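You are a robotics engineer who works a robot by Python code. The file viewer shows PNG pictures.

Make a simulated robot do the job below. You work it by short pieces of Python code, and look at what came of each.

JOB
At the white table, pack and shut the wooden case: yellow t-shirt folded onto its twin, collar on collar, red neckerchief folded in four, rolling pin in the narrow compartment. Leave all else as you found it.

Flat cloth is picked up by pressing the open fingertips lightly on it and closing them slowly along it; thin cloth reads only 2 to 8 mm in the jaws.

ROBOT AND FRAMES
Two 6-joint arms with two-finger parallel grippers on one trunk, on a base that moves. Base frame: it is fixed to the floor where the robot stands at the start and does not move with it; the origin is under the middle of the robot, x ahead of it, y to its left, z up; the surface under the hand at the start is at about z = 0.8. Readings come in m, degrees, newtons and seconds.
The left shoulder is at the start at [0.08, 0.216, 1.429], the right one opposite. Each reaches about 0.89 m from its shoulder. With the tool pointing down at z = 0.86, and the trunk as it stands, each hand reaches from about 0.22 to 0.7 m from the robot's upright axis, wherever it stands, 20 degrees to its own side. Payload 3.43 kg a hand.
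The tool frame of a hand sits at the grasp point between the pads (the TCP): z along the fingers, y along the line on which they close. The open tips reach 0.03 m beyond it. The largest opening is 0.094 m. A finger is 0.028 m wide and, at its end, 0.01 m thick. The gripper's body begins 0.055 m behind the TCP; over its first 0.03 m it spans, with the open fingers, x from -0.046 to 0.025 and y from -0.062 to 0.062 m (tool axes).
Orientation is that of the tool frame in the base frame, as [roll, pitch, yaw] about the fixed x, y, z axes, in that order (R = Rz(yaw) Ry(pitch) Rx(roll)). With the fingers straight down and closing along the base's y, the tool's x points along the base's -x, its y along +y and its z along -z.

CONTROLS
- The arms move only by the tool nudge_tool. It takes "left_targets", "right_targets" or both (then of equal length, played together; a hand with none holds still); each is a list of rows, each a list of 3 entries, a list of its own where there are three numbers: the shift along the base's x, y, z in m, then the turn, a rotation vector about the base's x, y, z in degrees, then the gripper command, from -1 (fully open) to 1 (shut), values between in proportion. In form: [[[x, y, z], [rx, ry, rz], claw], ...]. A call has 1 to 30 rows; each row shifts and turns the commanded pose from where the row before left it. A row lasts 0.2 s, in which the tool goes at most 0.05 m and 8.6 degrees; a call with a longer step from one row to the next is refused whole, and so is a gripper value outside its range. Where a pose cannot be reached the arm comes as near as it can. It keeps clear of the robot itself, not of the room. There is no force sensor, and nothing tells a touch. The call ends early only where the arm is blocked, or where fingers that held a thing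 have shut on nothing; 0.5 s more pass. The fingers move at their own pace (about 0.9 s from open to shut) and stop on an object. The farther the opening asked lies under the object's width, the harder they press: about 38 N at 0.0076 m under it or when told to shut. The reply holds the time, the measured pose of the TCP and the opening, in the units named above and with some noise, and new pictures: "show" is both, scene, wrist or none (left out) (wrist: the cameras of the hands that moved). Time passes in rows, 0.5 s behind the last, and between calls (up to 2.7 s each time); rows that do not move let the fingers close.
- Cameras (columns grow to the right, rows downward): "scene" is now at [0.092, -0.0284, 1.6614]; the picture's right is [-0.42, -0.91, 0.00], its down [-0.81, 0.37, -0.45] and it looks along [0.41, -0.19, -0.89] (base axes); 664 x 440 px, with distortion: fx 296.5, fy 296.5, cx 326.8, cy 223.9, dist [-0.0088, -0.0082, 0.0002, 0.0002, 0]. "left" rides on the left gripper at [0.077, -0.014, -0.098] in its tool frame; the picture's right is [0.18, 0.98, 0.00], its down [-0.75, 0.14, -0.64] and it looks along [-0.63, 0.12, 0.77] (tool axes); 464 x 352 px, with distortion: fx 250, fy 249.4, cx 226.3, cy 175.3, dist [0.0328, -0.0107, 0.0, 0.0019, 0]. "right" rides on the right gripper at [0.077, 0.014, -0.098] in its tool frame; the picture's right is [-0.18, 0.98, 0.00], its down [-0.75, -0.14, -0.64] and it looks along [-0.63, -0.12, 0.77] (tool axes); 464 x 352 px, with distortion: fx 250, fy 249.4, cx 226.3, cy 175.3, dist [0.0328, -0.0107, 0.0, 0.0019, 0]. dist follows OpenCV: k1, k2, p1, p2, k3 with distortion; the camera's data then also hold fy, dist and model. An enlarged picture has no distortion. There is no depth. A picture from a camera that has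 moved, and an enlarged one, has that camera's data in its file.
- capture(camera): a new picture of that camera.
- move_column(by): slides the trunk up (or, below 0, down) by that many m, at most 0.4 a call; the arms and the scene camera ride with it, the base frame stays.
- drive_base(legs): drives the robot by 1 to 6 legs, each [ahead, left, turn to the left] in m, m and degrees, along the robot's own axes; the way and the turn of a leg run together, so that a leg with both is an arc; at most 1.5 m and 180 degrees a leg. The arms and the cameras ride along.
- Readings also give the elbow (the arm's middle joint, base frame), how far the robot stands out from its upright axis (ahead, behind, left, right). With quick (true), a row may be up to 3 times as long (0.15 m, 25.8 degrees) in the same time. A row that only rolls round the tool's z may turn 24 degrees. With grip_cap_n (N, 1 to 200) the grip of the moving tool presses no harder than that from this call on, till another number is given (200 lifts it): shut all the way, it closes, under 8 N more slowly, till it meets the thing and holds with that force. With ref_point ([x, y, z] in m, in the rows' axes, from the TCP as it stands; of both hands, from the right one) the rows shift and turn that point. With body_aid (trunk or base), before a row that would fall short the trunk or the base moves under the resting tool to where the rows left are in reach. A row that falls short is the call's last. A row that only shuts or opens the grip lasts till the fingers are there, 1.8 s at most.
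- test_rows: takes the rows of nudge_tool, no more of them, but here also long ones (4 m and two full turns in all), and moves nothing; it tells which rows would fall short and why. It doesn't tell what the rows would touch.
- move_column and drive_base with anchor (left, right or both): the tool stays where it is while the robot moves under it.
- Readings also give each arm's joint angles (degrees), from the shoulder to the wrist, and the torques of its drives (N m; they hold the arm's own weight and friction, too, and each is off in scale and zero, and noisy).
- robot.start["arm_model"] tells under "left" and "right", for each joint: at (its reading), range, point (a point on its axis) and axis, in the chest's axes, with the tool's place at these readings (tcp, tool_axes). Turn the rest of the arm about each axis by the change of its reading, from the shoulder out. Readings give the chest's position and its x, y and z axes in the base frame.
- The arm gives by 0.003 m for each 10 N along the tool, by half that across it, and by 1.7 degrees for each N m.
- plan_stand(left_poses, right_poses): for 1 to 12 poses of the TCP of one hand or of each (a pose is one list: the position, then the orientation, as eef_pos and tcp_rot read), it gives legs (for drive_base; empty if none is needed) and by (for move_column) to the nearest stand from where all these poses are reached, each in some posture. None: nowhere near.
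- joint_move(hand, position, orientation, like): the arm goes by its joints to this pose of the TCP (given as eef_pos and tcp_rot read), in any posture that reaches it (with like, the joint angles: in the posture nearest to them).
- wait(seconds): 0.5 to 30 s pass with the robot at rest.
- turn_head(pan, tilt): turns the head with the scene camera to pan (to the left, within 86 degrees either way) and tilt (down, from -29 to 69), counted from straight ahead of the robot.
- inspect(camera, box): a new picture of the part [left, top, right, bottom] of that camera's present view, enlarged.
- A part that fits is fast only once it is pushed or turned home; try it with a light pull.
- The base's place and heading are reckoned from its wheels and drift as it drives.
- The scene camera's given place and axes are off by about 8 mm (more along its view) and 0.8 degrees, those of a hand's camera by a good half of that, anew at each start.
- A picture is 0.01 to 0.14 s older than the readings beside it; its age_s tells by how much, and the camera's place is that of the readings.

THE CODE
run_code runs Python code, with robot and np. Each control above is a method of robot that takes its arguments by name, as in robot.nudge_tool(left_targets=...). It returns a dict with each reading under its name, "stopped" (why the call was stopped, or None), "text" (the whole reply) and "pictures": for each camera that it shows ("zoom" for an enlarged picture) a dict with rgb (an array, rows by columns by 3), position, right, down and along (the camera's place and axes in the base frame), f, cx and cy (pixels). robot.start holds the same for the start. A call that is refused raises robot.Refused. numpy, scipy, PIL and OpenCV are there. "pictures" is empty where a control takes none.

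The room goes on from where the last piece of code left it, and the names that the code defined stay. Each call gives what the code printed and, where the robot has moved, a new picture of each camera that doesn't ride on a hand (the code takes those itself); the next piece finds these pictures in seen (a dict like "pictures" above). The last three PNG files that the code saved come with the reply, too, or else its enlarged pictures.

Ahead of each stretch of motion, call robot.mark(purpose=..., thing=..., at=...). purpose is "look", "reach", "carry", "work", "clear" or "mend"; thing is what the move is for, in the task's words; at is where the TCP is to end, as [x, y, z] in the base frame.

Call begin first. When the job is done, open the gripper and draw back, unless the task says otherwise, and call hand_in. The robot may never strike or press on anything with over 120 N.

Request:
begin()

```text
The code runs in /workdir/runs/start0.
time: 0.0
left_eef_pos: [0.6103, 0.0825, 1.0504]
left_tcp_rot: [180.0, -0.1, -180.0]
left_width: 0.094
left_joint angles: [-14.1, 35.9, 0.0, 78.7, 0.0, -114.7, 14.1]
left_joint torques: [-1.79, 27.28, -1.44, 5.62, -0.19, -0.24, 0.11]
left_elbow: [0.315, 0.157, 1.157]
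right_eef_pos: [0.4994, -0.3973, 0.929]
right_tcp_rot: [-180.0, 0.0, 179.9]
right_width: 0.094
right_joint angles: [23.4, 16.7, 0.0, 87.5, 0.0, -104.2, -23.3]
right_joint torques: [0.27, 14.14, -0.78, 7.49, -0.01, -0.06, -0.16]
right_elbow: [0.208, -0.271, 1.092]
trunk travel left (down, up): [-0.76, 0.08]
robot x, y, heading: [-0.0019, 0.0014, -0.0]
stands out: [0.66, 0.33, 0.3, 0.46]
chest position: [0.0004, -0.0001, 1.4285]
chest axes: [[1.0, 0.0, -0.0003], [0.0, 1.0, 0.0001], [0.0003, -0.0001, 1.0]]
head pan, tilt: [-24.7, 63.1]
at 0 s; pictures: scene
```

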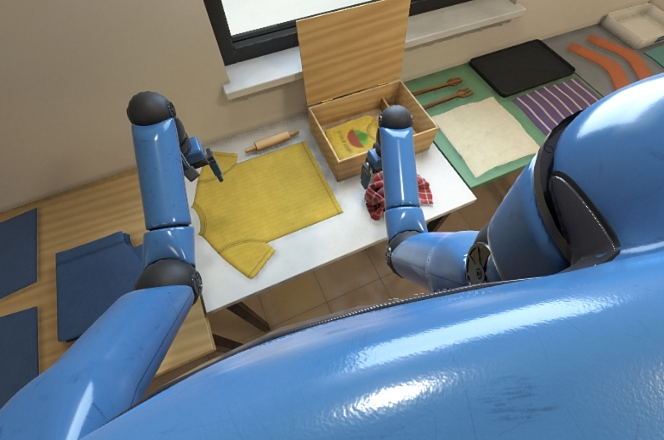

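```python
from PIL import Image
import cv2, json
print(robot.start.keys())
for k,v in robot.start.items():
    if k not in('pictures','text'): print(k,v)
print({k:{kk:vv for kk,vv in v.items() if kk!='rgb'} for k,v in robot.start['pictures'].items()})
r=robot.inspect(camera='scene',box=[170,110,370,290]); Image.fromarray(r['pictures']['zoom']['rgb']).save('a.png')
print({kk:vv for kk,vv in r['pictures']['zoom'].items() if kk!='rgb'}, r['pictures']['zoom']['rgb'].shape)
r=robot.inspect(camera='scene',box=[280,0,480,240]); Image.fromarray(r['pictures']['zoom']['rgb']).save('b.png')
r=robot.capture(camera='left');l=r['pictures']['left']
r=robot.capture(camera='right');rr=r['pictures']['right']
Image.fromarray(np.hstack([l['rgb'],rr['rgb']])).save('c.png')
```

```text
dict_keys(['stopped', 'text', 'time', 'left_eef_pos', 'left_tcp_rot', 'left_width', 'left_joint angles', 'left_joint torques', 'left_elbow', 'right_eef_pos', 'right_tcp_rot', 'right_width', 'right_joint angles', 'right_joint torques', 'right_elbow', 'trunk travel left (down, up)', 'robot x, y, heading', 'stands out', 'chest position', 'chest axes', 'head pan, tilt', 'pictures', 'arm_model'])
stopped None
time 0.0
left_eef_pos [0.6103, 0.0825, 1.0504]
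left_tcp_rot [180.0, -0.1, -180.0]
left_width 0.094
left_joint angles [-14.1, 35.9, 0.0, 78.7, 0.0, -114.7, 14.1]
left_joint torques [-1.79, 27.28, -1.44, 5.62, -0.19, -0.24, 0.11]
left_elbow [0.315, 0.157, 1.157]
right_eef_pos [0.4994, -0.3973, 0.929]
right_tcp_rot [-180.0, 0.0, 179.9]
right_width 0.094
right_joint angles [23.4, 16.7, 0.0, 87.5, 0.0, -104.2, -23.3]
right_joint torques [0.27, 14.14, -0.78, 7.49, -0.01, -0.06, -0.16]
right_elbow [0.208, -0.271, 1.092]
trunk travel left (down, up) [-0.76, 0.08]
robot x, y, heading [-0.0019, 0.0014, -0.0]
stands out [0.66, 0.33, 0.3, 0.46]
chest position [0.0004, -0.0001, 1.4285]
chest axes [[1.0, 0.0, -0.0003], [0.0, 1.0, 0.0001], [0.0003, -0.0001, 1.0]]
head pan, tilt [-24.7, 63.1]
arm_model {'left': {'at': [-14.09, 35.93, 0.0, 78.72, 0.0, -114.71, 14.12], 'range': [[-107.0, 107.0], [-66.0, 124.0], [0.0, 0.0], [2.0, 147.0], [-164.0, 164.0], [-115.0, 115.0], [-172.0, 172.0]], 'point': [[0.0796, 0.2157, 0.1021], [0.0796, 0.2157, 0.0002], [0.1415, 0.2002, -0.0878], [0.3151, 0.1566, -0.2715], [0.4196, 0.1304, -0.2627], [0.6099, 0.0826, -0.1726], [0.6099, 0.0826, -0.2426]], 'axis': [[-0.0003, 0.0001, 1.0], [-0.2434, -0.9699, 0.0], [0.0, 0.0, 0.0], [-0.2434, -0.9699, 0.0], [-0.8814, 0.2212, -0.4173], [-0.2434, -0.9699, 0.0], [0.0007, -0.0002, 1.0]], 'slides': [False, False, False, False, False, False, False], 'tcp': [0.6098, 0.0827, -0.3776], 'tool_axes': [[-1.0, -0.0006, 0.0007], [-0.0006, 1.0, 0.0002], [-0.0007, 0.0002, -1.0]]}, 'right': {'at': [23.41, 16.73, 0.0, 87.47, -0.02, -104.19, -23.31], 'range': [[-107.0, 107.0], [-66.0, 124.0], [0.0, 0.0], [2.0, 147.0], [-164.0, 164.0], [-115.0, 115.0], [-172.0, 172.0]], 'point': [[0.0796, -0.2155, 0.1021], [0.0796, -0.2155, 0.0002], [0.1084, -0.228, -0.1039], [0.208, -0.2711, -0.3362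], [0.3067, -0.3139, -0.3471], [0.4988, -0.397, -0.294], [0.4988, -0.3971, -0.364]], 'axis': [[0.0003, -0.0001, -1.0], [-0.3974, -0.9177, 0.0], [0.0, 0.0, 0.0], [-0.3974, -0.9177, 0.0], [0.8895, -0.3852, 0.2456], [-0.3975, -0.9176, 0.0004], [0.0004, -0.0006, -1.0]], 'slides': [False, False, False, False, False, False, False], 'tcp': [0.4989, -0.3972, -0.499], 'tool_axes': [[-1.0, 0.0019, -0.0004], [0.0019, 1.0, -0.0006], [0.0004, -0.0006, -1.0]]}}
{'scene': {'position': array([ 0.092 , -0.0284,  1.6614]), 'right': array([-0.4184, -0.9082,  0.    ]), 'down': array([-0.8098,  0.373 , -0.4529]), 'along': array([ 0.4113, -0.1895, -0.8916]), 'f': 296.5, 'cx': 326.8, 'cy': 223.9, 'fy': 296.5, 'dist': array([-0.0088, -0.0082,  0.0002,  0.0002,  0.    ]), 'model': 'radial', 'age_s': 0.073}, 'right': {'position': array([ 0.4227, -0.3821,  1.0259]), 'right': array([ 1.856e-01,  9.827e-01, -9.000e-04]), 'down': array([ 0.7545, -0.1419,  0.6407]), 'along': array([ 0.6296, -0.1195, -0.7678]), 'f': 250.0, 'cx': 226.3, 'cy': 175.3, 'fy': 249.4, 'dist': array([ 0.0328, -0.0107,  0.    ,  0.0019,  0.    ]), 'model': 'radial', 'age_s': 0.101}, 'left': {'position': array([0.535 , 0.068 , 1.1479]), 'right': array([-1.851e-01,  9.827e-01,  7.000e-04]), 'down': array([0.7553, 0.1418, 0.6399]), 'along': array([ 0.6287,  0.1189, -0.7685]), 'f': 250.0, 'cx': 226.3, 'cy': 175.3, 'fy': 249.4, 'dist': array([ 0.0328, -0.0107,  0.    ,  0.0019,  0.    ]), 'model': 'radial', 'age_s': 0.087}}
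{'position': array([ 0.092 , -0.0284,  1.6614]), 'right': array([-0.4184, -0.9082,  0.    ]), 'down': array([-0.8098,  0.373 , -0.4529]), 'along': array([ 0.4113, -0.1895, -0.8916]), 'f': 721.8, 'cx': 471.2, 'cy': 278.8, 'age_s': 0.073} (441, 664, 3)
at 0 s; pictures: a.png, b.png, c.png
```

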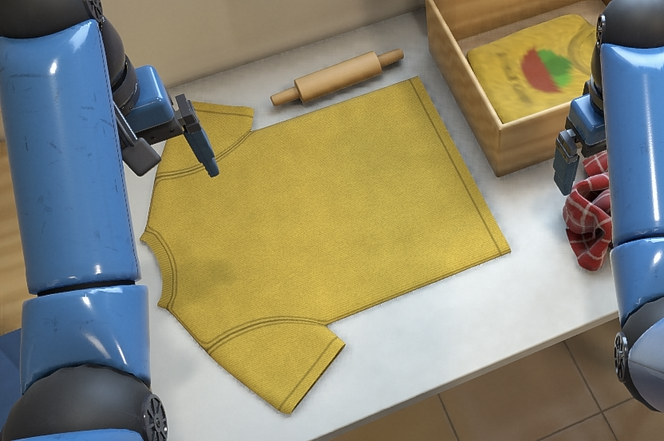

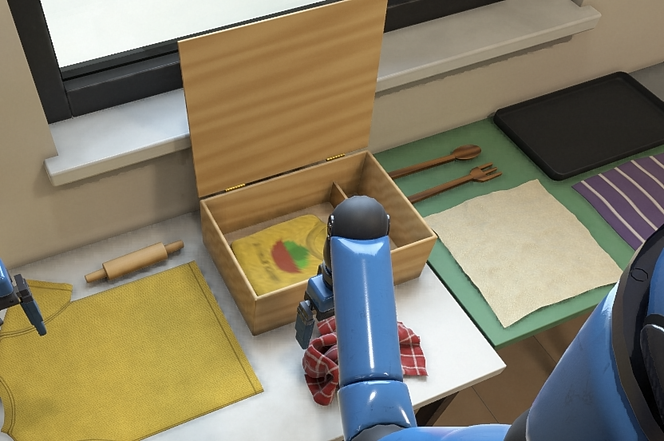

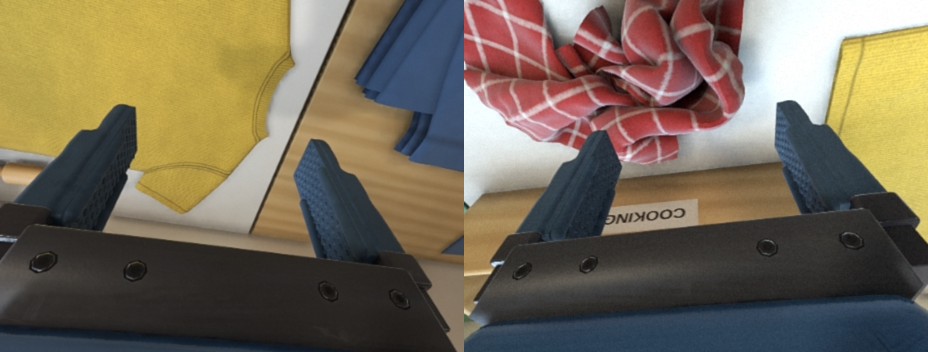

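```python
from scipy.spatial.transform import Rotation as Rot
def ray(p,u,v):
    u=np.atleast_1d(u).astype(float);v=np.atleast_1d(v).astype(float)
    fy=p.get('fy',p['f'])
    if 'dist' in p and p['dist'] is not None:
        K=np.array([[p['f'],0,p['cx']],[0,fy,p['cy']],[0,0,1]])
        n=cv2.undistortPoints(np.stack([u,v],1)[:,None,:],K,np.array(p['dist']))[:,0]
    else: n=np.stack([(u-p['cx'])/p['f'],(v-p['cy'])/fy],1)
    d=n[:,:1]*p['right']+n[:,1:]*p['down']+p['along']
    return d
def px(p,u,v,z):
    d=ray(p,u,v); t=(z-p['position'][2])/d[:,2]
    o=p['position']+d*t[:,None]
    return o[0] if len(o)==1 else o
def proj(p,P):
    P=np.asarray(P,float); q=P-p['position']
    zz=q@p['along']; x=q@p['right']/zz; y=q@p['down']/zz
    fy=p.get('fy',p['f'])
    if 'dist' in p and p['dist'] is not None:
        k1,k2,p1,p2,k3=p['dist']; r2=x*x+y*y
        bad=(r2>3.0)
        g=1+k1*r2+k2*r2*r2+k3*r2**3
        x,y=x*g+2*p1*x*y+p2*(r2+2*x*x), y*g+p1*(r2+2*y*y)+2*p2*x*y
        x=np.where(bad,99,x)
    x=np.where(zz<=0,99,x)
    return np.stack([p['f']*x+p['cx'],fy*y+p['cy']],-1)
def tri(*obs):
    A=np.zeros((3,3));b=np.zeros(3);L=[]
    for p,u,v in obs:
        d=ray(p,u,v)[0];d/=np.linalg.norm(d);M=np.eye(3)-np.outer(d,d);A+=M;b+=M@p['position'];L.append((M,p['position']))
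    X=np.linalg.solve(A,b)
    return X.round(4),[round(float(np.linalg.norm(M@(X-o))),4) for M,o in L]
def ortho(p,z,xr,yr,res=0.001,name=None,grid=0.05):
    # up = +x, left = +y
    xs=np.arange(xr[1],xr[0],-res);ys=np.arange(yr[1],yr[0],-res)
    X,Y=np.meshgrid(xs,ys,indexing='ij')
    uv=proj(p,np.stack([X,Y,np.full_like(X,z)],-1)).astype(np.float32)
    im=cv2.remap(p['rgb'],uv[...,0],uv[...,1],cv2.INTER_CUBIC)
    im=np.ascontiguousarray(im)
    if grid:
        ov=im.copy()
        for x in np.arange(np.ceil(xr[0]/grid)*grid,xr[1],grid):
            r=int(round((xr[1]-x)/res)); cv2.line(ov,(0,r),(im.shape[1],r),(0,255,255),1)
        for y in np.arange(np.ceil(yr[0]/grid)*grid,yr[1],grid):
            c=int(round((yr[1]-y)/res)); cv2.line(ov,(c,0),(c,im.shape[0]),(0,255,255),1)
        im=cv2.addWeighted(im,0.72,ov,0.28,0)
        for x in np.arange(np.ceil(xr[0]/grid)*grid,xr[1],grid):
            r=int(round((xr[1]-x)/res)); cv2.putText(im,'%.2f'%x,(2,r-2),0,0.38,(255,0,255),1)
        for y in np.arange(np.ceil(yr[0]/grid)*grid,yr[1],grid):
            c=int(round((yr[1]-y)/res)); cv2.putText(im,'%.2f'%y,(c+1,11),0,0.36,(255,0,255),1)
    if name: Image.fromarray(im).save(name)
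    return im
def zoom(cam,box,name=None):
    p=robot.inspect(camera=cam,box=list(box))['pictures']['zoom']
    if name: Image.fromarray(p['rgb']).save(name)
    return p
def cap(cam,name=None,s=1):
    p=robot.capture(camera=cam)['pictures'][cam]
    if name: Image.fromarray(cv2.resize(p['rgb'],None,fx=s,fy=s,interpolation=cv2.INTER_CUBIC)).save(name)
    return p
S0=zoom('scene',[150,70,500,320])
ortho(S0,0.8,(0.2,0.95),(-0.75,0.3),name='a.png')
Z1=zoom('scene',[300,75,440,185],'b.png')
Z2=zoom('scene',[345,160,455,235],'c.png')
```

```text
at 0 s; pictures: a.png, b.png, c.png
```

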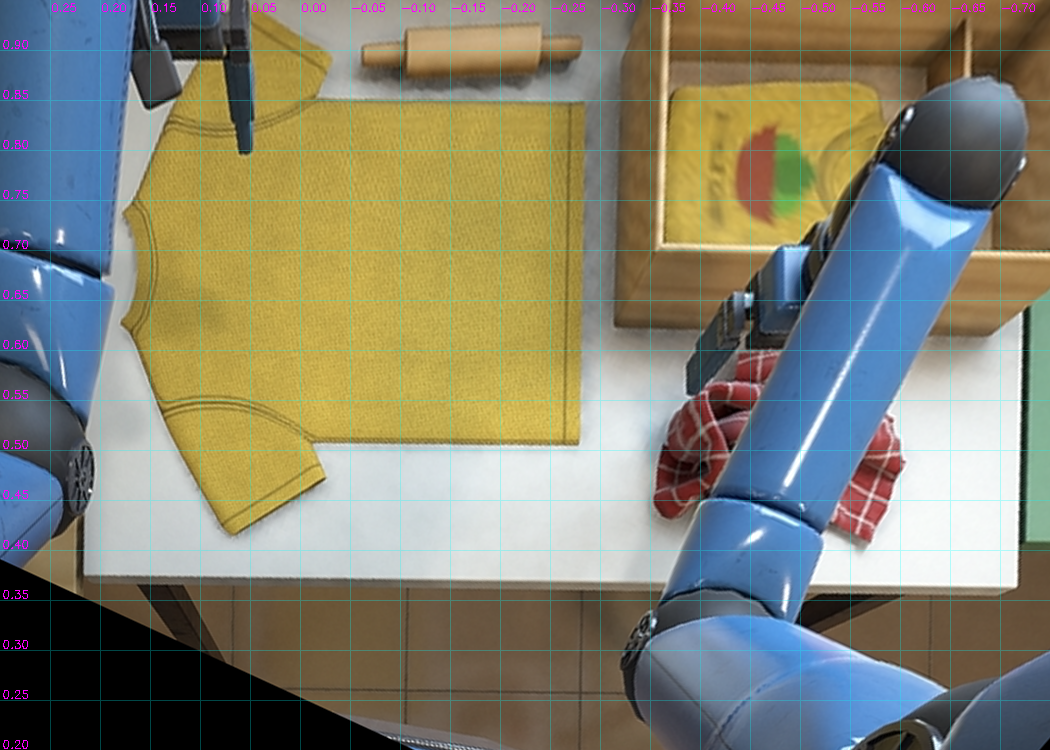

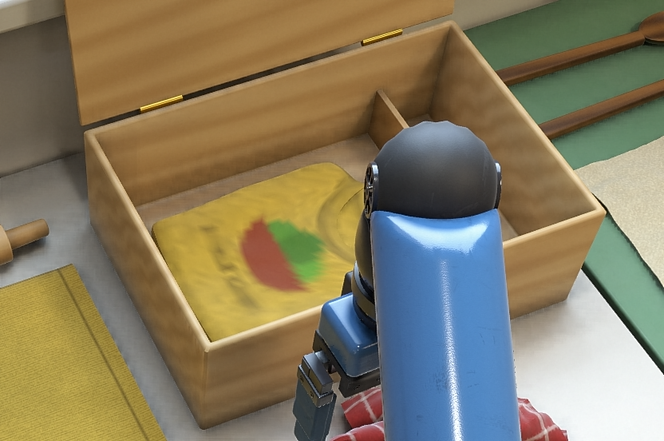

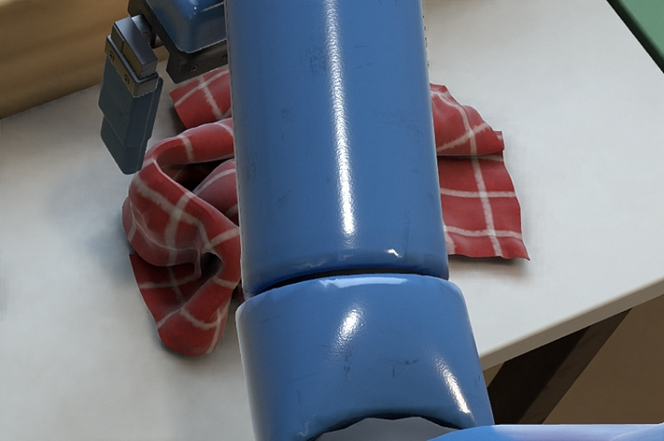

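```python
R0=zoom('right',[0,0,464,352]); L0=zoom('left',[0,0,464,352])
print(R0['rgb'].shape,R0['f'],R0['cx'],R0['cy'])
Image.fromarray(R0['rgb']).save('a.png');Image.fromarray(L0['rgb']).save('b.png')
a=ortho(R0,0.8,(0.35,0.7),(-0.65,-0.2)); b=ortho(L0,0.8,(0.6,1.1),(-0.2,0.3))
c=np.zeros((500,960,3),np.uint8);c[:a.shape[0],:a.shape[1]]=a;c[:500,460:960]=b[:500,:500]
Image.fromarray(c).save('c.png')
```

```text
(354, 464, 3) 254.6 227.5 176.4
at 0 s; pictures: a.png, b.png, c.png
```

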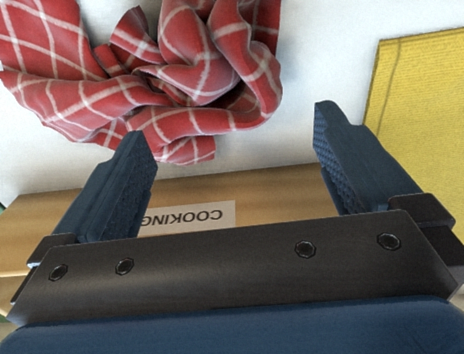

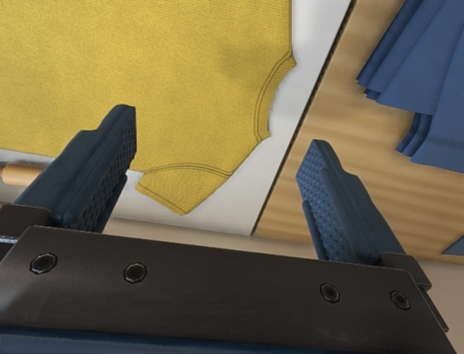

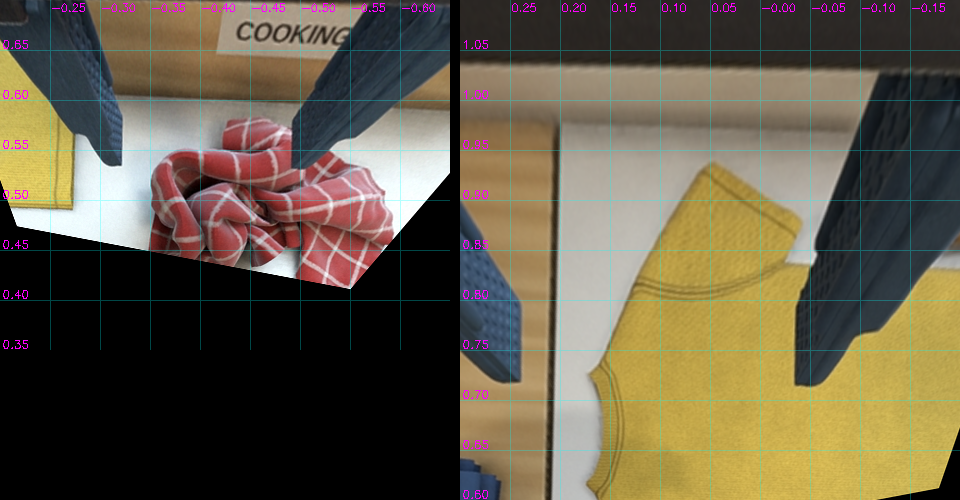

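```python
Z3=zoom('scene',[180,180,500,380],'a.png')
Z4=zoom('scene',[185,205,295,285],'b.png')
Z5=zoom('scene',[280,0,440,130],'c.png')
print(robot.plan_stand(left_poses=[[0.90,0.04,0.83,180,0,180],[0.43,0.05,0.83,180,0,180]],right_poses=[[0.83,-0.25,0.83,180,0,180],[0.5,-0.25,0.83,180,0,180]])['text'])
```

```text
legs: None
by: None
at 0 s; pictures: scene, a.png, b.png, c.png
```

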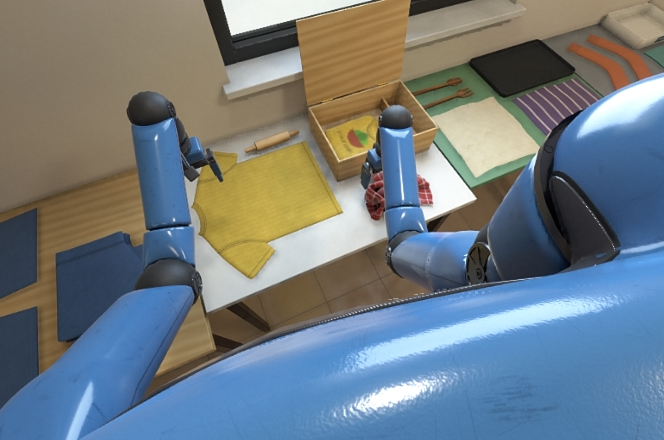

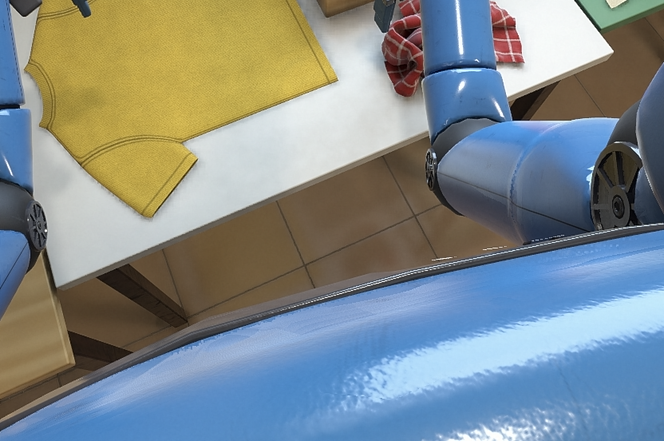

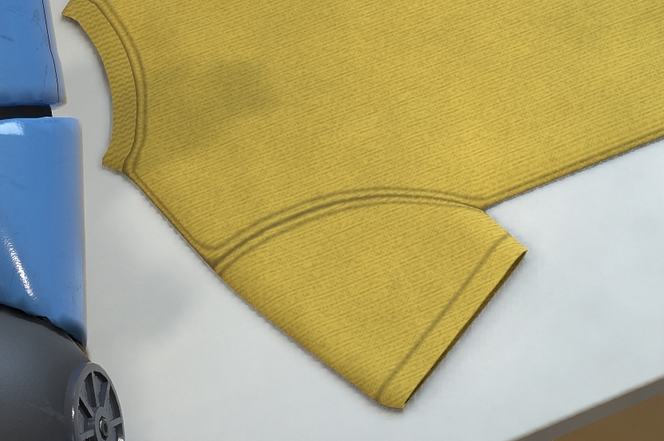

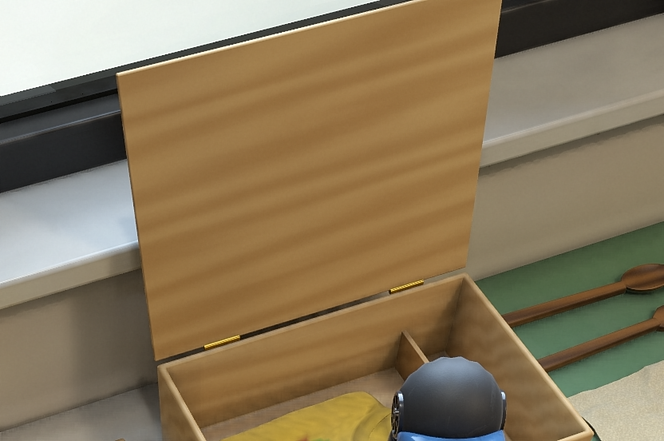

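```python
print('leg',px(Z3,178,326,0.0),px(Z3,188,319,0.0))
# case corners in Z1
b_nl=px(Z1,203,428,0.8); b_nr=px(Z1,567,298,0.8); print('bottom',b_nl,b_nr)
for z in (0.9,0.91,0.92,0.93,0.94):
    print(z,[px(Z1,u,v,z).round(3)[:2] for u,v in [(207,350),(606,212),(85,131),(455,21)]])
from scipy.optimize import least_squares
AM=robot.start['arm_model']
def fk(h,q):
    m=AM[h];T=np.eye(4);pts=[]
    for i in range(7):
        a=np.array(m['axis'][i]);p=np.array(m['point'][i])
        pts.append(T[:3,:3]@p+T[:3,3])
        if np.linalg.norm(a)<.5: continue
        R=Rot.from_rotvec(a/np.linalg.norm(a)*np.radians(q[i]-m['at'][i])).as_matrix()
        M=np.eye(4);M[:3,:3]=R;M[:3,3]=p-R@p;T=T@M
    return T[:3,:3]@np.array(m['tcp'])+T[:3,3], T[:3,:3]@np.array(m['tool_axes']).T, pts
def ik(h,P,R,chest,q0=None):
    m=AM[h];idx=[0,1,3,4,5,6]
    lo=np.array([m['range'][i][0] for i in idx]);hi=np.array([m['range'][i][1] for i in idx])
    q0=np.array(m['at'] if q0 is None else q0,float)
    def f(x):
        q=np.zeros(7);q[idx]=x;p,r,_=fk(h,q)
        return np.r_[(p+chest-P)*1000,np.degrees(Rot.from_matrix(r@R.T).as_rotvec())*3]
    s=least_squares(f,np.clip(q0[idx],lo+.1,hi-.1),bounds=(lo,hi))
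    q=np.zeros(7);q[idx]=s.x
    return q.round(1),round(float(np.linalg.norm(s.fun)),1)
R0m=np.diag([-1.,1,-1])
def ori(yaw=0,tilt=0,side=0):
    # yaw about z first, then tilt forward (fingers toward +x) about base y, then side (fingers toward +y) about base x
    return (Rot.from_euler('x',side,degrees=True)*Rot.from_euler('y',-tilt,degrees=True)*Rot.from_euler('z',yaw,degrees=True)).as_matrix()@R0m
print(ori(0,30)[:,2],ori(0,0,30)[:,2])
for cz in (1.43,1.35,1.3,1.25,1.2):
  for tilt in (0,20,35):
    ok=[x for x in np.arange(0.1,1.0,0.02) if ik('left',np.array([x,0.15,0.83]),ori(0,tilt),np.array([0,0,cz]))[1]<1]
    print(cz,tilt,round(min(ok),2),round(max(ok),2))
```

```text
leg [0.41097353 0.18272702 0.        ] [0.41639164 0.15350424 0.        ]
bottom [ 0.62366772 -0.31589084  0.8       ] [ 0.61363592 -0.69027856  0.8       ]
0.9 [array([ 0.629, -0.319]), array([ 0.62 , -0.698]), array([ 0.899, -0.326]), array([ 0.887, -0.708])]
0.91 [array([ 0.622, -0.315]), array([ 0.613, -0.689]), array([ 0.889, -0.322]), array([ 0.876, -0.699])]
0.92 [array([ 0.615, -0.311]), array([ 0.606, -0.68 ]), array([ 0.878, -0.319]), array([ 0.866, -0.69 ])]
0.93 [array([ 0.608, -0.307]), array([ 0.599, -0.672]), array([ 0.867, -0.315]), array([ 0.856, -0.681])]
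0.94 [array([ 0.601, -0.303]), array([ 0.592, -0.663]), array([ 0.857, -0.311]), array([ 0.845, -0.672])]
[ 0.5        0.        -0.8660254] [ 0.         0.5       -0.8660254]
1.43 0 0.1 0.62
1.43 20 0.14 0.68
1.43 35 0.18 0.72
1.35 0 0.1 0.68
1.35 20 0.14 0.74
1.35 35 0.18 0.78
1.3 0 0.1 0.7
1.3 20 0.14 0.76
1.3 35 0.18 0.8
1.25 0 0.56 0.72
1.25 20 0.28 0.78
1.25 35 0.26 0.82
1.2 0 0.64 0.74
1.2 20 0.34 0.8
1.2 35 0.36 0.84
at 0 s; pictures: none, as the robot has not moved
```

```python
def rpy(R): return Rot.from_matrix(R).as_euler('xyz',degrees=True).round(2).tolist()
for x in (0.7,0.74,0.78,0.82,0.86,0.9):
    r=robot.plan_stand(left_poses=[[x,0.04,0.83,180,0,180]],right_poses=[[x,-0.25,0.83,180,0,180]])
    print(x,r['text'].replace('\n',' '))
for x in (0.82,0.86,0.9):
    r=robot.plan_stand(left_poses=[[x,0.04,0.83]+rpy(ori(0,30))],right_poses=[[x,-0.25,0.83]+rpy(ori(0,30))])
    print('tilt',x,r['text'].replace('\n',' '))
```

```text
0.7 legs: [[0.225, -0.15, 0.0]] by: -0.1
0.74 legs: [[0.225, -0.15, 0.0]] by: -0.1
0.78 legs: [[0.225, -0.15, 0.0]] by: -0.1
0.82 legs: [[0.225, -0.15, 0.0]] by: -0.2
0.86 legs: [[0.225, -0.15, 0.0]] by: -0.2
0.9 legs: None by: None
tilt 0.82 legs: [[0.15, -0.075, 0.0]] by: -0.2
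tilt 0.86 legs: [[0.15, -0.075, 0.0]] by: -0.3
tilt 0.9 legs: [[0.225, -0.15, 0.0]] by: -0.2
at 0 s; pictures: scene
```

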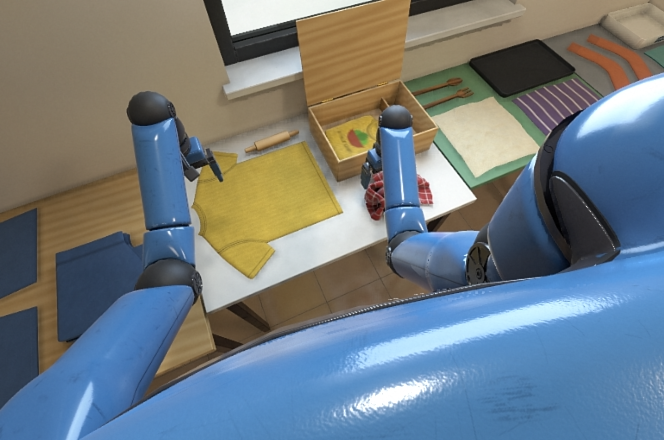

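```python
Z6=zoom('scene',[205,45,325,165],'a.png')
from scipy.spatial.transform import Slerp
st=dict(robot.start)
def Rm(r): return Rot.from_euler('xyz',r,degrees=True).as_matrix()
cmd={h:dict(p=np.array(st[h+'_eef_pos']),R=Rm(st[h+'_tcp_rot']),g=-1.0) for h in('left','right')}
def gw(w): return float(np.clip(1-2*w/0.094,-1,1))
def upd(r):
    global st
    st=r; return r
def rep(r=None):
    r=r or st
    print('t',r['time'],'stopped',r['stopped'],'base',r['robot x, y, heading'],'chest',r['chest position'])
    for h in('left','right'):
        e=np.degrees(Rot.from_matrix(Rm(r[h+'_tcp_rot'])@cmd[h]['R'].T).magnitude())
        print(' ',h,r[h+'_eef_pos'],r[h+'_tcp_rot'],'w',r[h+'_width'],'err',((np.array(r[h+'_eef_pos'])-cmd[h]['p'])*1000).round(1),round(e,1),'q',r[h+'_joint angles'],'tq',r[h+'_joint torques'])
def sync(hs=('left','right')):
    for h in hs:
        cmd[h]['p']=np.array(st[h+'_eef_pos']);cmd[h]['R']=Rm(st[h+'_tcp_rot'])
def cur(h): return (cmd[h]['p'].copy(),cmd[h]['R'].copy(),cmd[h]['g'])
def seg(a,b,n,ease=False):
    # poses after a up to b
    s=Slerp([0,1],Rot.from_matrix([a[1],b[1]]));out=[]
    for i in range(1,n+1):
        t=i/n
        if ease: t=0.5*t+0.5*(3*t*t-2*t**3)
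        out.append((np.array(a[0])*(1-t)+np.array(b[0])*t,s(t).as_matrix(),a[2]*(1-t)+b[2]*t))
    return out
def nrows(a,b,v=0.04,w=7.5):
    return max(1,int(np.ceil(max(np.linalg.norm(np.array(b[0])-a[0])/v,np.degrees(Rot.from_matrix(b[1]@a[1].T).magnitude())/w))))
def torows(h,poses):
    p,R,_=cur(h);rows=[]
    for P,Q,g in poses:
        rows.append([(np.array(P)-p).tolist(),np.degrees(Rot.from_matrix(Q@R.T).as_rotvec()).tolist(),float(np.clip(g,-1,1))]);p=np.array(P);R=Q
    return rows
def chestp(): return np.array(st['chest position'])
def check(h,poses,chest=None,verbose=True):
    chest=chestp() if chest is None else np.array(chest);q=st[h+'_joint angles'];bad=[];Q=[]
    for i,(P,R,g) in enumerate(poses):
        q,e=ik(h,np.array(P),R,chest,q);Q.append(q)
        if e>1: bad.append((i,e))
    Q=np.array(Q)
    if verbose: print(h,'bad',bad,'qmin',Q.min(0),'qmax',Q.max(0))
    return bad
def test(L=None,R=None):
    kw={}
    if L: kw['left_targets']=torows('left',L)
    if R: kw['right_targets']=torows('right',R)
    t=robot.test_rows(**kw)['text'];print(t);return t
def go(L=None,R=None,show=None,**k):
    n=max(len(L or []),len(R or []))
    if L: L=list(L)+[L[-1]]*(n-len(L))
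    if R: R=list(R)+[R[-1]]*(n-len(R))
    for h,ps in(('left',L),('right',R)):
        if ps:
            for row in torows(h,ps):
                assert k.get('quick') or (np.linalg.norm(row[0])<=0.05 and np.linalg.norm(row[1])<=8.6),(h,row)
    for i in range(0,n,30):
        kw=dict(k)
        if L: kw['left_targets']=torows('left',L[i:i+30])
        if R: kw['right_targets']=torows('right',R[i:i+30])
        if show and i+30>=n: kw['show']=show
        r=upd(robot.nudge_tool(**kw))
        for h,ps in(('left',L),('right',R)):
            if ps:
                P,Q,g=ps[i:i+30][-1];cmd[h].update(p=np.array(P,float),R=Q,g=g)
        if r['stopped']:
            print('STOPPED',r['text']);break
    rep(r);return r
for cz in (1.33,1.30,1.28):
    ch=[0.21,-0.15,cz]
    print(cz)
    for h,P,R in [('left',(0.89,0.045,0.83),ori(-90)),('left',(0.87,0.045,0.90),ori(-90)),('left',(0.75,0.045,0.93),ori(-90,15)),('left',(0.44,0.045,0.83),ori(-90)),('left',(0.58,0.045,0.93),ori(-90)),('left',(0.72,0.045,0.85),ori(-90,-20)),('right',(0.82,-0.24,0.83),ori(-90)),('right',(0.51,-0.24,0.83),ori(-90)),('right',(0.58,-0.24,0.89),ori(-90))]:
        print('  ',h,P,ik(h,np.array(P),R,np.array(ch)))
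```

```text
1.33
   left (0.89, 0.045, 0.83) (array([ -2. ,  46.8,   0. ,  36.4,  -0. , -83.2, -88. ]), 0.0)
   left (0.87, 0.045, 0.9) (array([  -2. ,   40.2,    0. ,   61.4,   -0. , -101.6,  -88. ]), 0.0)
   left (0.75, 0.045, 0.93) (array([  -2.9,   13.6,    0. ,  109.3,   -0.8, -107.9,  -87.4]), 0.0)
   left (0.44, 0.045, 0.83) (array([  -7.8,  -33.1,    0. ,  134.9,   -0. , -101.8,  -82.2]), 0.0)
   left (0.58, 0.045, 0.93) (array([  -4.1,  -10. ,    0. ,  134.6,   -0. , -115. ,  -85.9]), 32.7)
   left (0.72, 0.045, 0.85) (array([  -2.3,   22.2,    0. ,   78.6,    1. , -115. ,  -87.3]), 25.9)
   right (0.82, -0.24, 0.83) (array([-13.3,  32.4,   0. ,  62.6,   0. , -95. , 103.3]), 0.0)
   right (0.51, -0.24, 0.83) (array([ -29.7,  -15.2,    0. ,  123.5,    0. , -108.2,  119.7]), 0.0)
   right (0.58, -0.24, 0.89) (array([ -23.4,   -4.8,    0. ,  123.8,    0. , -115. ,  113.4]), 13.9)
1.3
   left (0.89, 0.045, 0.83) (array([ -2. ,  45.1,   0. ,  45.1,  -0. , -90.2, -88. ]), 0.0)
   left (0.87, 0.045, 0.9) (array([  -2. ,   41. ,    0. ,   65.4,   -0. , -106.4,  -88. ]), 0.0)
   left (0.75, 0.045, 0.93) (array([  -2.9,   15.9,    0. ,  112.1,   -0.8, -113. ,  -87.5]), 0.0)
   left (0.44, 0.045, 0.83) (array([  -7.8,  -32.3,    0. ,  139.9,   -0. , -107.7,  -82.2]), 0.0)
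   left (0.58, 0.045, 0.93) (array([  -4.1,  -10.6,    0. ,  139.4,   -0. , -115. ,  -85.9]), 46.9)
   left (0.72, 0.045, 0.85) (array([  -2.3,   20.3,    0. ,   85.7,    1.1, -115. ,  -87.2]), 44.8)
   right (0.82, -0.24, 0.83) (array([ -13.3,   32.5,    0. ,   67.8,    0. , -100.3,  103.3]), 0.0)
   right (0.51, -0.24, 0.83) (array([ -29.7,  -14. ,    0. ,  128. ,    0. , -114. ,  119.7]), 0.0)
   right (0.58, -0.24, 0.89) (array([ -23.4,   -5.7,    0. ,  128.9,    0. , -115. ,  113.4]), 28.3)
1.28
   left (0.89, 0.045, 0.83) (array([ -2. ,  44.7,   0. ,  49.5,  -0. , -94.2, -88. ]), 0.0)
   left (0.87, 0.045, 0.9) (array([  -2. ,   41.7,    0. ,   67.7,   -0. , -109.4,  -88. ]), 0.0)
   left (0.75, 0.045, 0.93) (array([  -2.9,   16.9,    0. ,  114.1,   -0.8, -115. ,  -87.6]), 3.9)
   left (0.44, 0.045, 0.83) (array([  -7.8,  -31.3,    0. ,  143.2,   -0. , -111.8,  -82.2]), 0.0)
   left (0.58, 0.045, 0.93) (array([  -4.1,  -10.9,    0. ,  142.4,   -0. , -115. ,  -85.9]), 56.3)
   left (0.72, 0.045, 0.85) (array([  -2.3,   19.1,    0. ,   90.5,    1.2, -115. ,  -87.1]), 56.6)
   right (0.82, -0.24, 0.83) (array([ -13.3,   32.8,    0. ,   70.8,    0. , -103.7,  103.3]), 0.0)
   right (0.51, -0.24, 0.83) (array([ -29.7,  -14.3,    0. ,  131.4,    0. , -115. ,  119.7]), 7.1)
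   right (0.58, -0.24, 0.89) (array([ -23.4,   -6.1,    0. ,  132.2,    0. , -115. ,  113.4]), 37.9)
at 0 s; pictures: a.png
```

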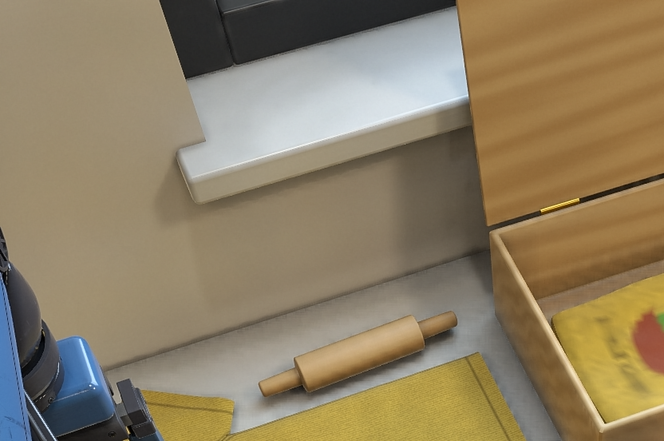

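```python
def pxx(p,u,v,x):
    d=ray(p,u,v)[0]; return p['position']+d*(x-p['position'][0])/d[0]
print('table back',px(Z6,250,322,0.8),px(Z6,450,260,0.8))
for xw in (0.99,1.02):
    a=pxx(Z6,178,150,xw); b=px(Z6,193,181,a[2]); c=pxx(Z6,197,204,b[0]); print(xw,a,b,c)
print('pin',px(Z6,261,389,0.822),px(Z6,455,318,0.822),px(Z6,300,374,0.822),px(Z6,419,333,0.822))
```

```text
table back [ 0.98703288 -0.07975074  0.8       ] [ 0.98229494 -0.30741507  0.8       ]
0.99 [ 0.99      -0.0701834  1.0113313] [ 0.94571424 -0.07119305  1.0113313 ] [ 0.94571424 -0.06769385  0.9882863 ]
1.02 [ 1.02       -0.07157929  0.98961409] [ 0.97423476 -0.07262266  0.98961409] [ 0.97423476 -0.06900656  0.9657992 ]
pin [ 0.8737986  -0.06163191  0.822     ] [ 0.88032311 -0.27367167  0.822     ] [ 0.8759726  -0.10324658  0.822     ] [ 0.87675096 -0.23214763  0.822     ]
at 0 s; pictures: none, as the robot has not moved
```

```python
robot.mark(purpose='reach',thing='yellow t-shirt',at=[0.83,0.045,0.93])
L=seg(cur('left'),(np.array([0.63,0.195,1.01]),ori(-90),gw(0.042)),13,True)
R=seg(cur('right'),(np.array([0.57,-0.07,1.01]),ori(-90),gw(0.042)),13,False)
L=seg(cur('left'),(np.array([0.63,0.195,1.01]),ori(-90),gw(0.042)),12,False)
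R=seg(cur('right'),(np.array([0.57,-0.07,1.01]),ori(-90),gw(0.042)),12,False)
check('left',L);check('right',R);t=test(L,R)
```

```text
left bad [] qmin [ -13.1   34.6    0.    73.3   -0.  -114.2  -87.9] qmax [  -2.1   35.7    0.    78.4   -0.  -108.     5.6]
right bad [] qmin [ -16.6   15.9    0.    84.4    0.  -112.9  -12.4] qmax [  19.9   28.2    0.    93.4    0.  -105.6  106.6]
every row is in reach
at 0 s; pictures: scene
```

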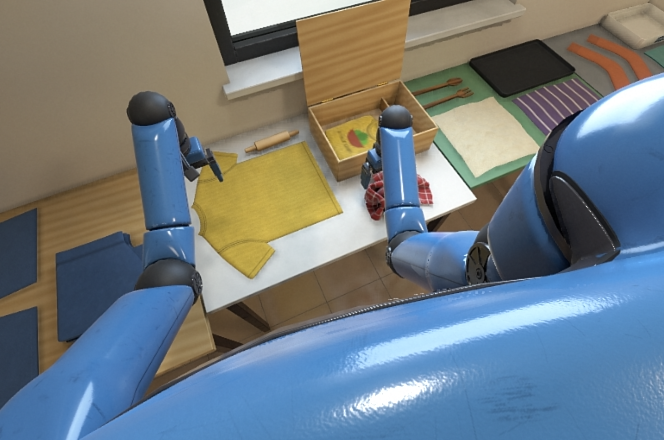

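```python
r=go(L,R)
L1=cap('left');R1=cap('right')
Image.fromarray(np.hstack([L1['rgb'],R1['rgb']])).save('a.png')
Z7=zoom('scene',[300,75,440,185],'b.png')
Z8=zoom('scene',[345,160,455,235],'c.png')
S1=zoom('scene',[120,50,500,320])
```

```text
t 3.0 stopped None base [-0.0019, 0.0014, -0.0] chest [0.0003, -0.0003, 1.4285]
  left [0.6297, 0.1947, 1.0097] [-179.9, 0.1, 90.2] w 0.0421 err [-0.3 -0.3 -0.3] 0.2 q [-2.1, 34.7, 0.0, 73.3, 0.2, -108.1, -87.6] tq [-2.18, 26.4, -1.92, 6.14, -0.44, -0.32, 0.19]
  right [0.5696, -0.0693, 1.0105] [-179.9, 0.0, 90.2] w 0.0418 err [-0.4  0.7  0.5] 0.2 q [-16.7, 28.2, 0.0, 84.5, 0.0, -112.9, 106.5] tq [0.74, 16.81, -0.78, 7.61, 0.1, 0.04, -0.19]
at 3 s; pictures: scene, a.png, b.png, c.png
```

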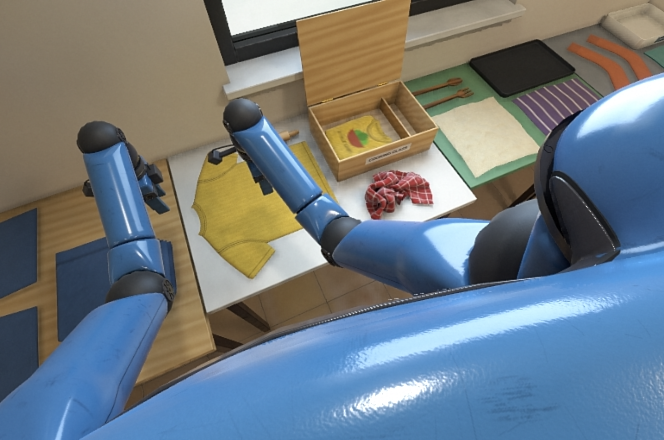

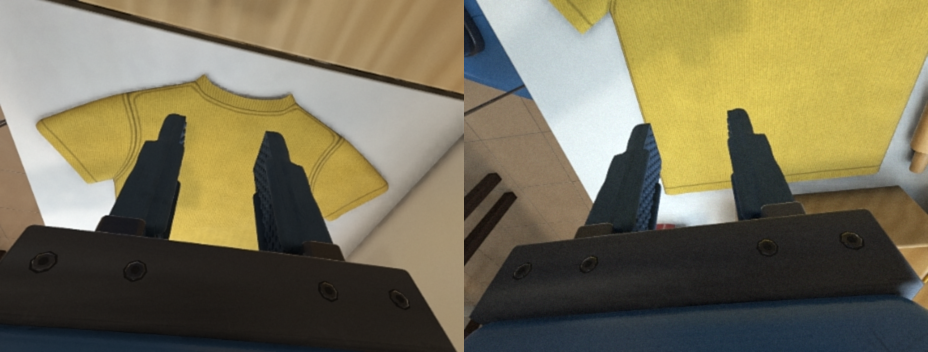

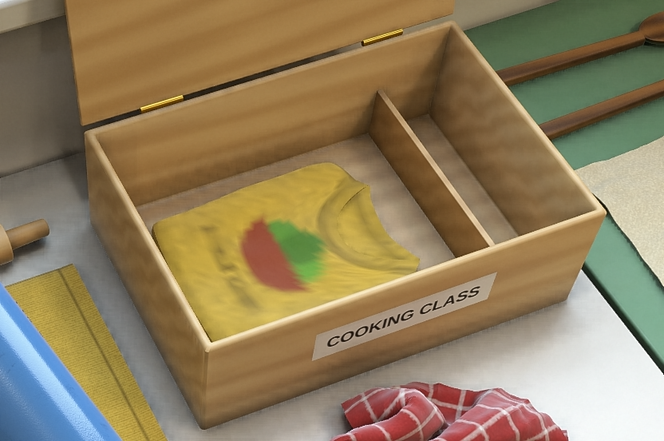

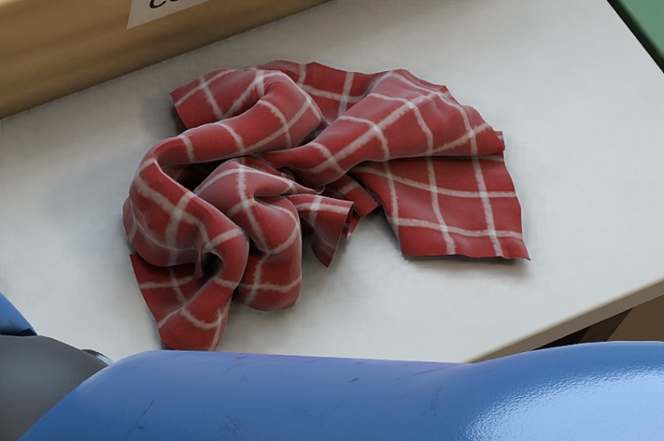

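```python
def crop(p,box,s=4):
    im=p['rgb'][box[1]:box[3],box[0]:box[2]]
    return cv2.resize(im,None,fx=s,fy=s,interpolation=cv2.INTER_CUBIC)
for z in (0.8,):
    a=ortho(L1,z,(0.35,1.0),(-0.1,0.25)); b=ortho(L0,z,(0.35,1.0),(-0.1,0.25)); c=ortho(R1,z,(0.35,1.0),(-0.4,0.05))
Image.fromarray(np.hstack([a,b,c])).save('a.png')
Image.fromarray(np.hstack([ortho(Z7,0.83,(0.55,0.95),(-0.75,-0.28),res=0.0008),ortho(Z7,0.91,(0.55,0.95),(-0.75,-0.28),res=0.0008)])).save('b.png')
print(tri((L1,204,74),(L0,296,63)),tri((L1,292,93),(L0,271,136)),tri((L1,389,187),(L0,184,215)))
print(tri((R1,201,194),(R0,379,40)))
```

```text
(array([0.6104, 0.1711, 0.811 ]), [0.0022, 0.0022]) (array([0.7164, 0.1699, 0.8136]), [0.0018, 0.0018]) (array([0.9173, 0.0546, 0.8147]), [0.0014, 0.0014])
(array([ 0.4887, -0.2743,  0.8051]), [0.0008, 0.0008])
at 3 s; pictures: a.png, b.png
```

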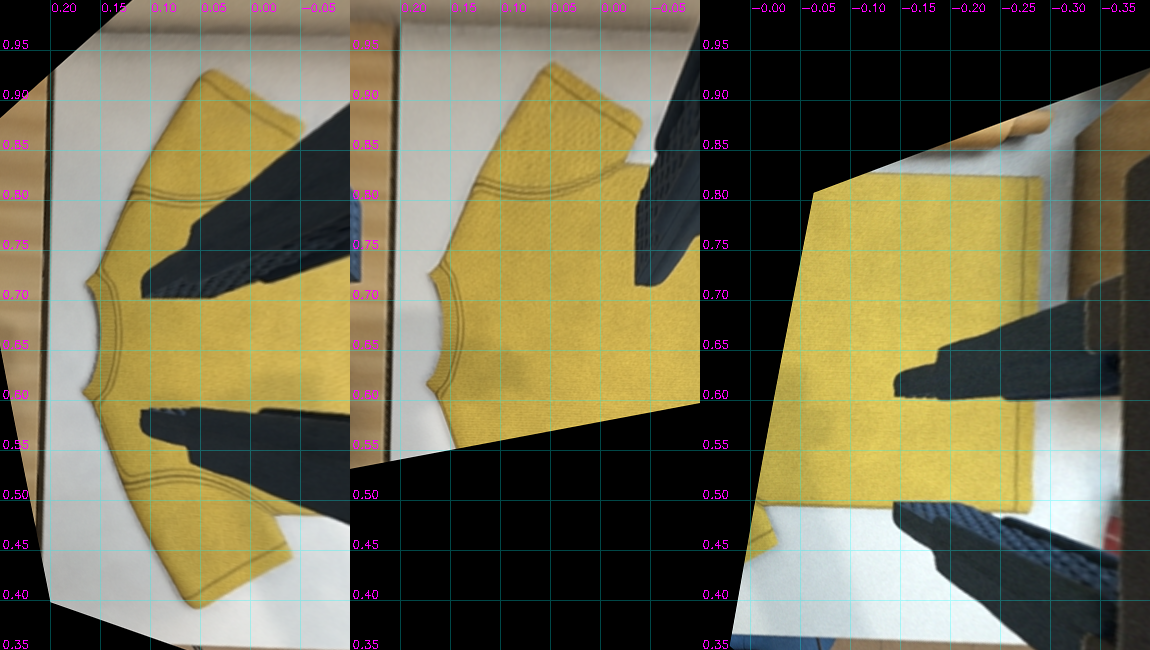

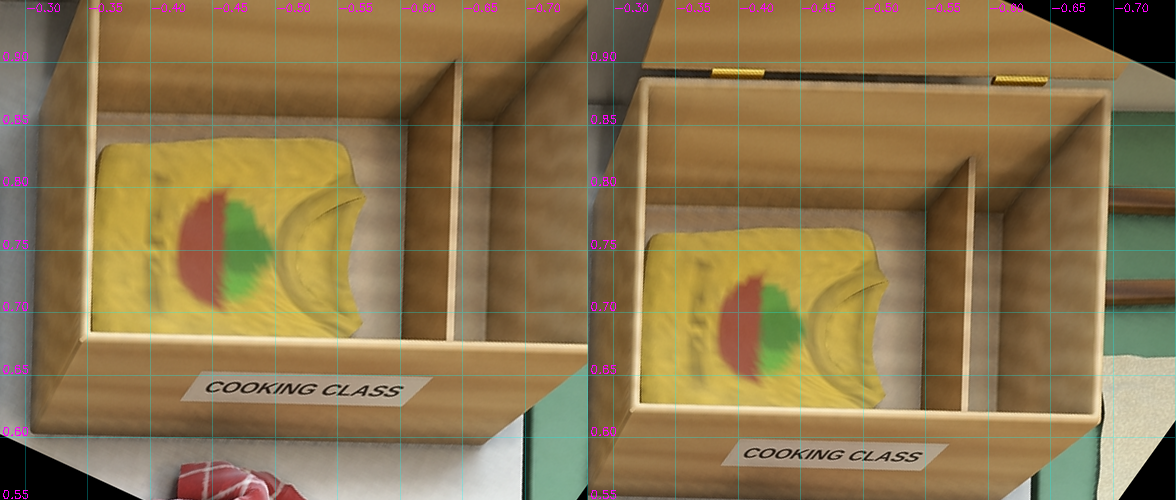

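```python
robot.mark(purpose='reach',thing='yellow t-shirt',at=[0.83,0.045,0.93])
r=upd(robot.drive_base(legs=[[0.20,-0.15,0]])); sync(); rep()
if not r['stopped']:
    r=upd(robot.move_column(by=-0.08)); sync(); rep()
L2=cap('left');R2=cap('right')
Image.fromarray(np.hstack([crop(L2,[0,0,464,352],1.5),crop(R2,[0,0,464,352],1.5)])).save('a.png')
Image.fromarray(np.hstack([ortho(L2,0.805,(0.7,1.0),(-0.15,0.2),res=0.0006),ortho(R2,0.805,(0.7,1.0),(-0.4,-0.1),res=0.0006)])).save('b.png')
```

```text
t 6.2 stopped None base [0.2005, -0.1501, -0.3] chest [0.2007, -0.1519, 1.4285]
  left [0.83, 0.0416, 1.0092] [-179.8, 0.1, 90.1] w 0.0421 err [0. 0. 0.] 0.0 q [-2.1, 34.7, 0.0, 73.4, 0.1, -108.2, -87.6] tq [-1.3, 27.04, -2.2, 4.95, -0.27, -0.35, 0.12]
  right [0.7696, -0.2231, 1.0095] [-179.8, -0.1, 90.1] w 0.0418 err [0. 0. 0.] 0.0 q [-16.6, 28.2, 0.0, 84.5, 0.1, -112.8, 106.3] tq [0.37, 17.29, -0.74, 7.16, 0.05, -0.07, -0.15]
t 7.7 stopped None base [0.2005, -0.15, -0.3] chest [0.1993, -0.1511, 1.3484]
  left [0.8291, 0.0424, 0.93] [-179.9, 0.1, 90.2] w 0.0421 err [0. 0. 0.] 0.0 q [-2.0, 34.7, 0.0, 73.5, 0.1, -108.2, -87.6] tq [-0.95, 26.73, -2.33, 5.86, -0.22, -0.16, 0.15]
  right [0.7694, -0.2223, 0.9312] [-179.9, -0.1, 90.1] w 0.0418 err [0. 0. 0.] 0.0 q [-16.6, 28.4, 0.0, 84.5, 0.1, -112.9, 106.3] tq [0.62, 16.64, -0.85, 7.01, -0.01, 0.04, -0.16]
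at 8 s; pictures: scene, a.png, b.png
```

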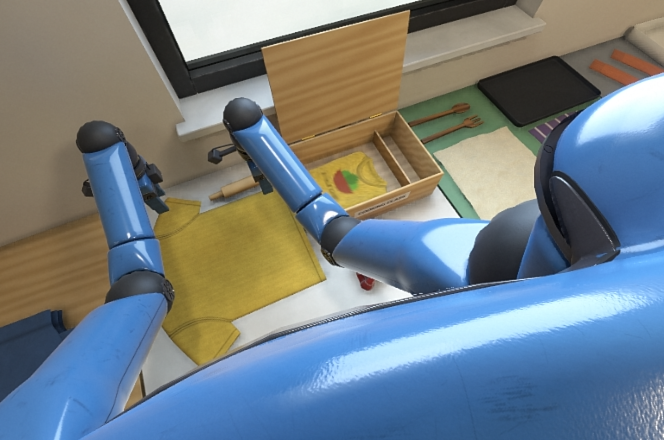

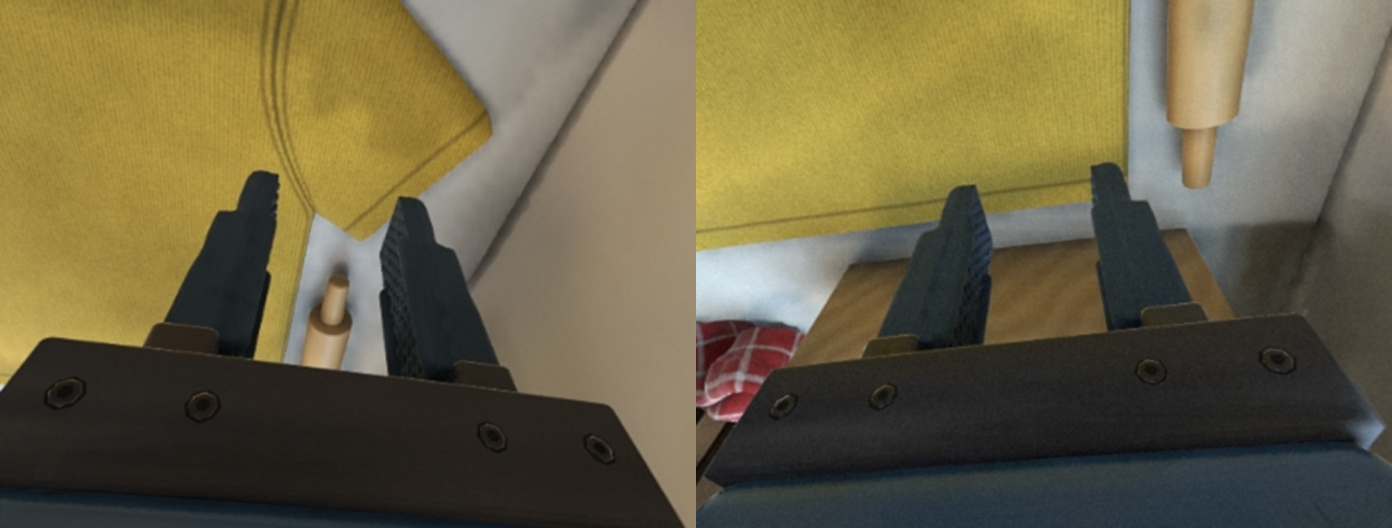

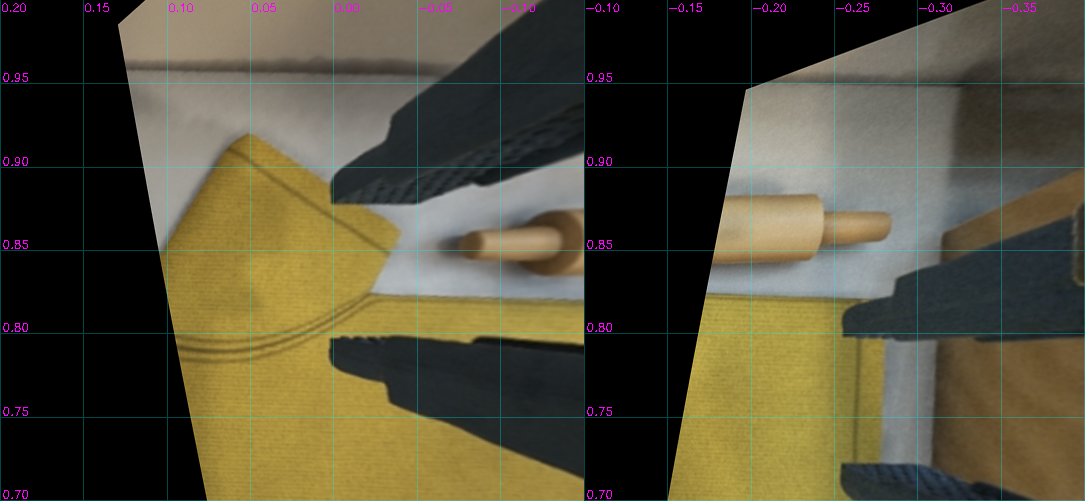

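```python
robot.mark(purpose='reach',thing='yellow t-shirt',at=[0.874,0.042,0.832])
def path(h,wps,n=None,v=0.04,w=7.5):
    a=cur(h);out=[]
    for i,b in enumerate(wps):
        b=(np.array(b[0],float),b[1],b[2])
        k=n[i] if n else nrows(a,b,v,w)
        out+=seg(a,b,k);a=b
    return out
for h in cmd: cmd[h]['g']=gw(0.042)
O=ori(-90)
L=path('left',[((0.872,0.042,0.86),O,gw(0.042)),((0.874,0.042,0.842),O,gw(0.042)),((0.874,0.042,0.832),O,gw(0.042))],[3,1,2])
R=path('right',[((0.793,-0.247,0.86),O,gw(0.038)),((0.795,-0.248,0.842),O,gw(0.038)),((0.795,-0.248,0.832),O,gw(0.038))],[3,1,2])
check('left',L);check('right',R)
r=go(L,R)
def both(name='a.png',s=1.5):
    global LC,RC
    LC=cap('left');RC=cap('right')
    Image.fromarray(np.hstack([crop(LC,[0,0,464,352],s),crop(RC,[0,0,464,352],s)])).save(name)
both()
```

```text
left bad [] qmin [  -2.2   36.8    0.    34.    -0.  -102.3  -87.8] qmax [ -2.2  46.5   0.   65.4   0.1 -80.5 -87.6]
right bad [] qmin [ -15.3   28.2    0.    64.7    0.  -108.6  103. ] qmax [-1.300e+01  2.940e+01  0.000e+00  8.030e+01  1.000e-01 -9.410e+01
  1.052e+02]
t 9.8 stopped None base [0.2005, -0.15, -0.3] chest [0.1986, -0.1512, 1.3484]
  left [0.874, 0.0417, 0.8329] [-180.0, 0.1, 90.1] w 0.0421 err [ 0.  -0.3  0.9] 0.1 q [-1.9, 46.2, 0.0, 34.7, 0.1, -81.0, -87.8] tq [-1.19, 27.8, -1.47, 5.21, -0.21, -0.31, 0.16]
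  right [0.7944, -0.2478, 0.8326] [-179.8, 0.0, 90.1] w 0.0346 err [-0.6  0.2  0.6] 0.2 q [-13.2, 29.6, 0.0, 64.5, 0.1, -94.3, 102.9] tq [0.24, 16.8, -0.84, 6.33, 0.02, 0.12, -0.13]
at 10 s; pictures: scene, a.png
```

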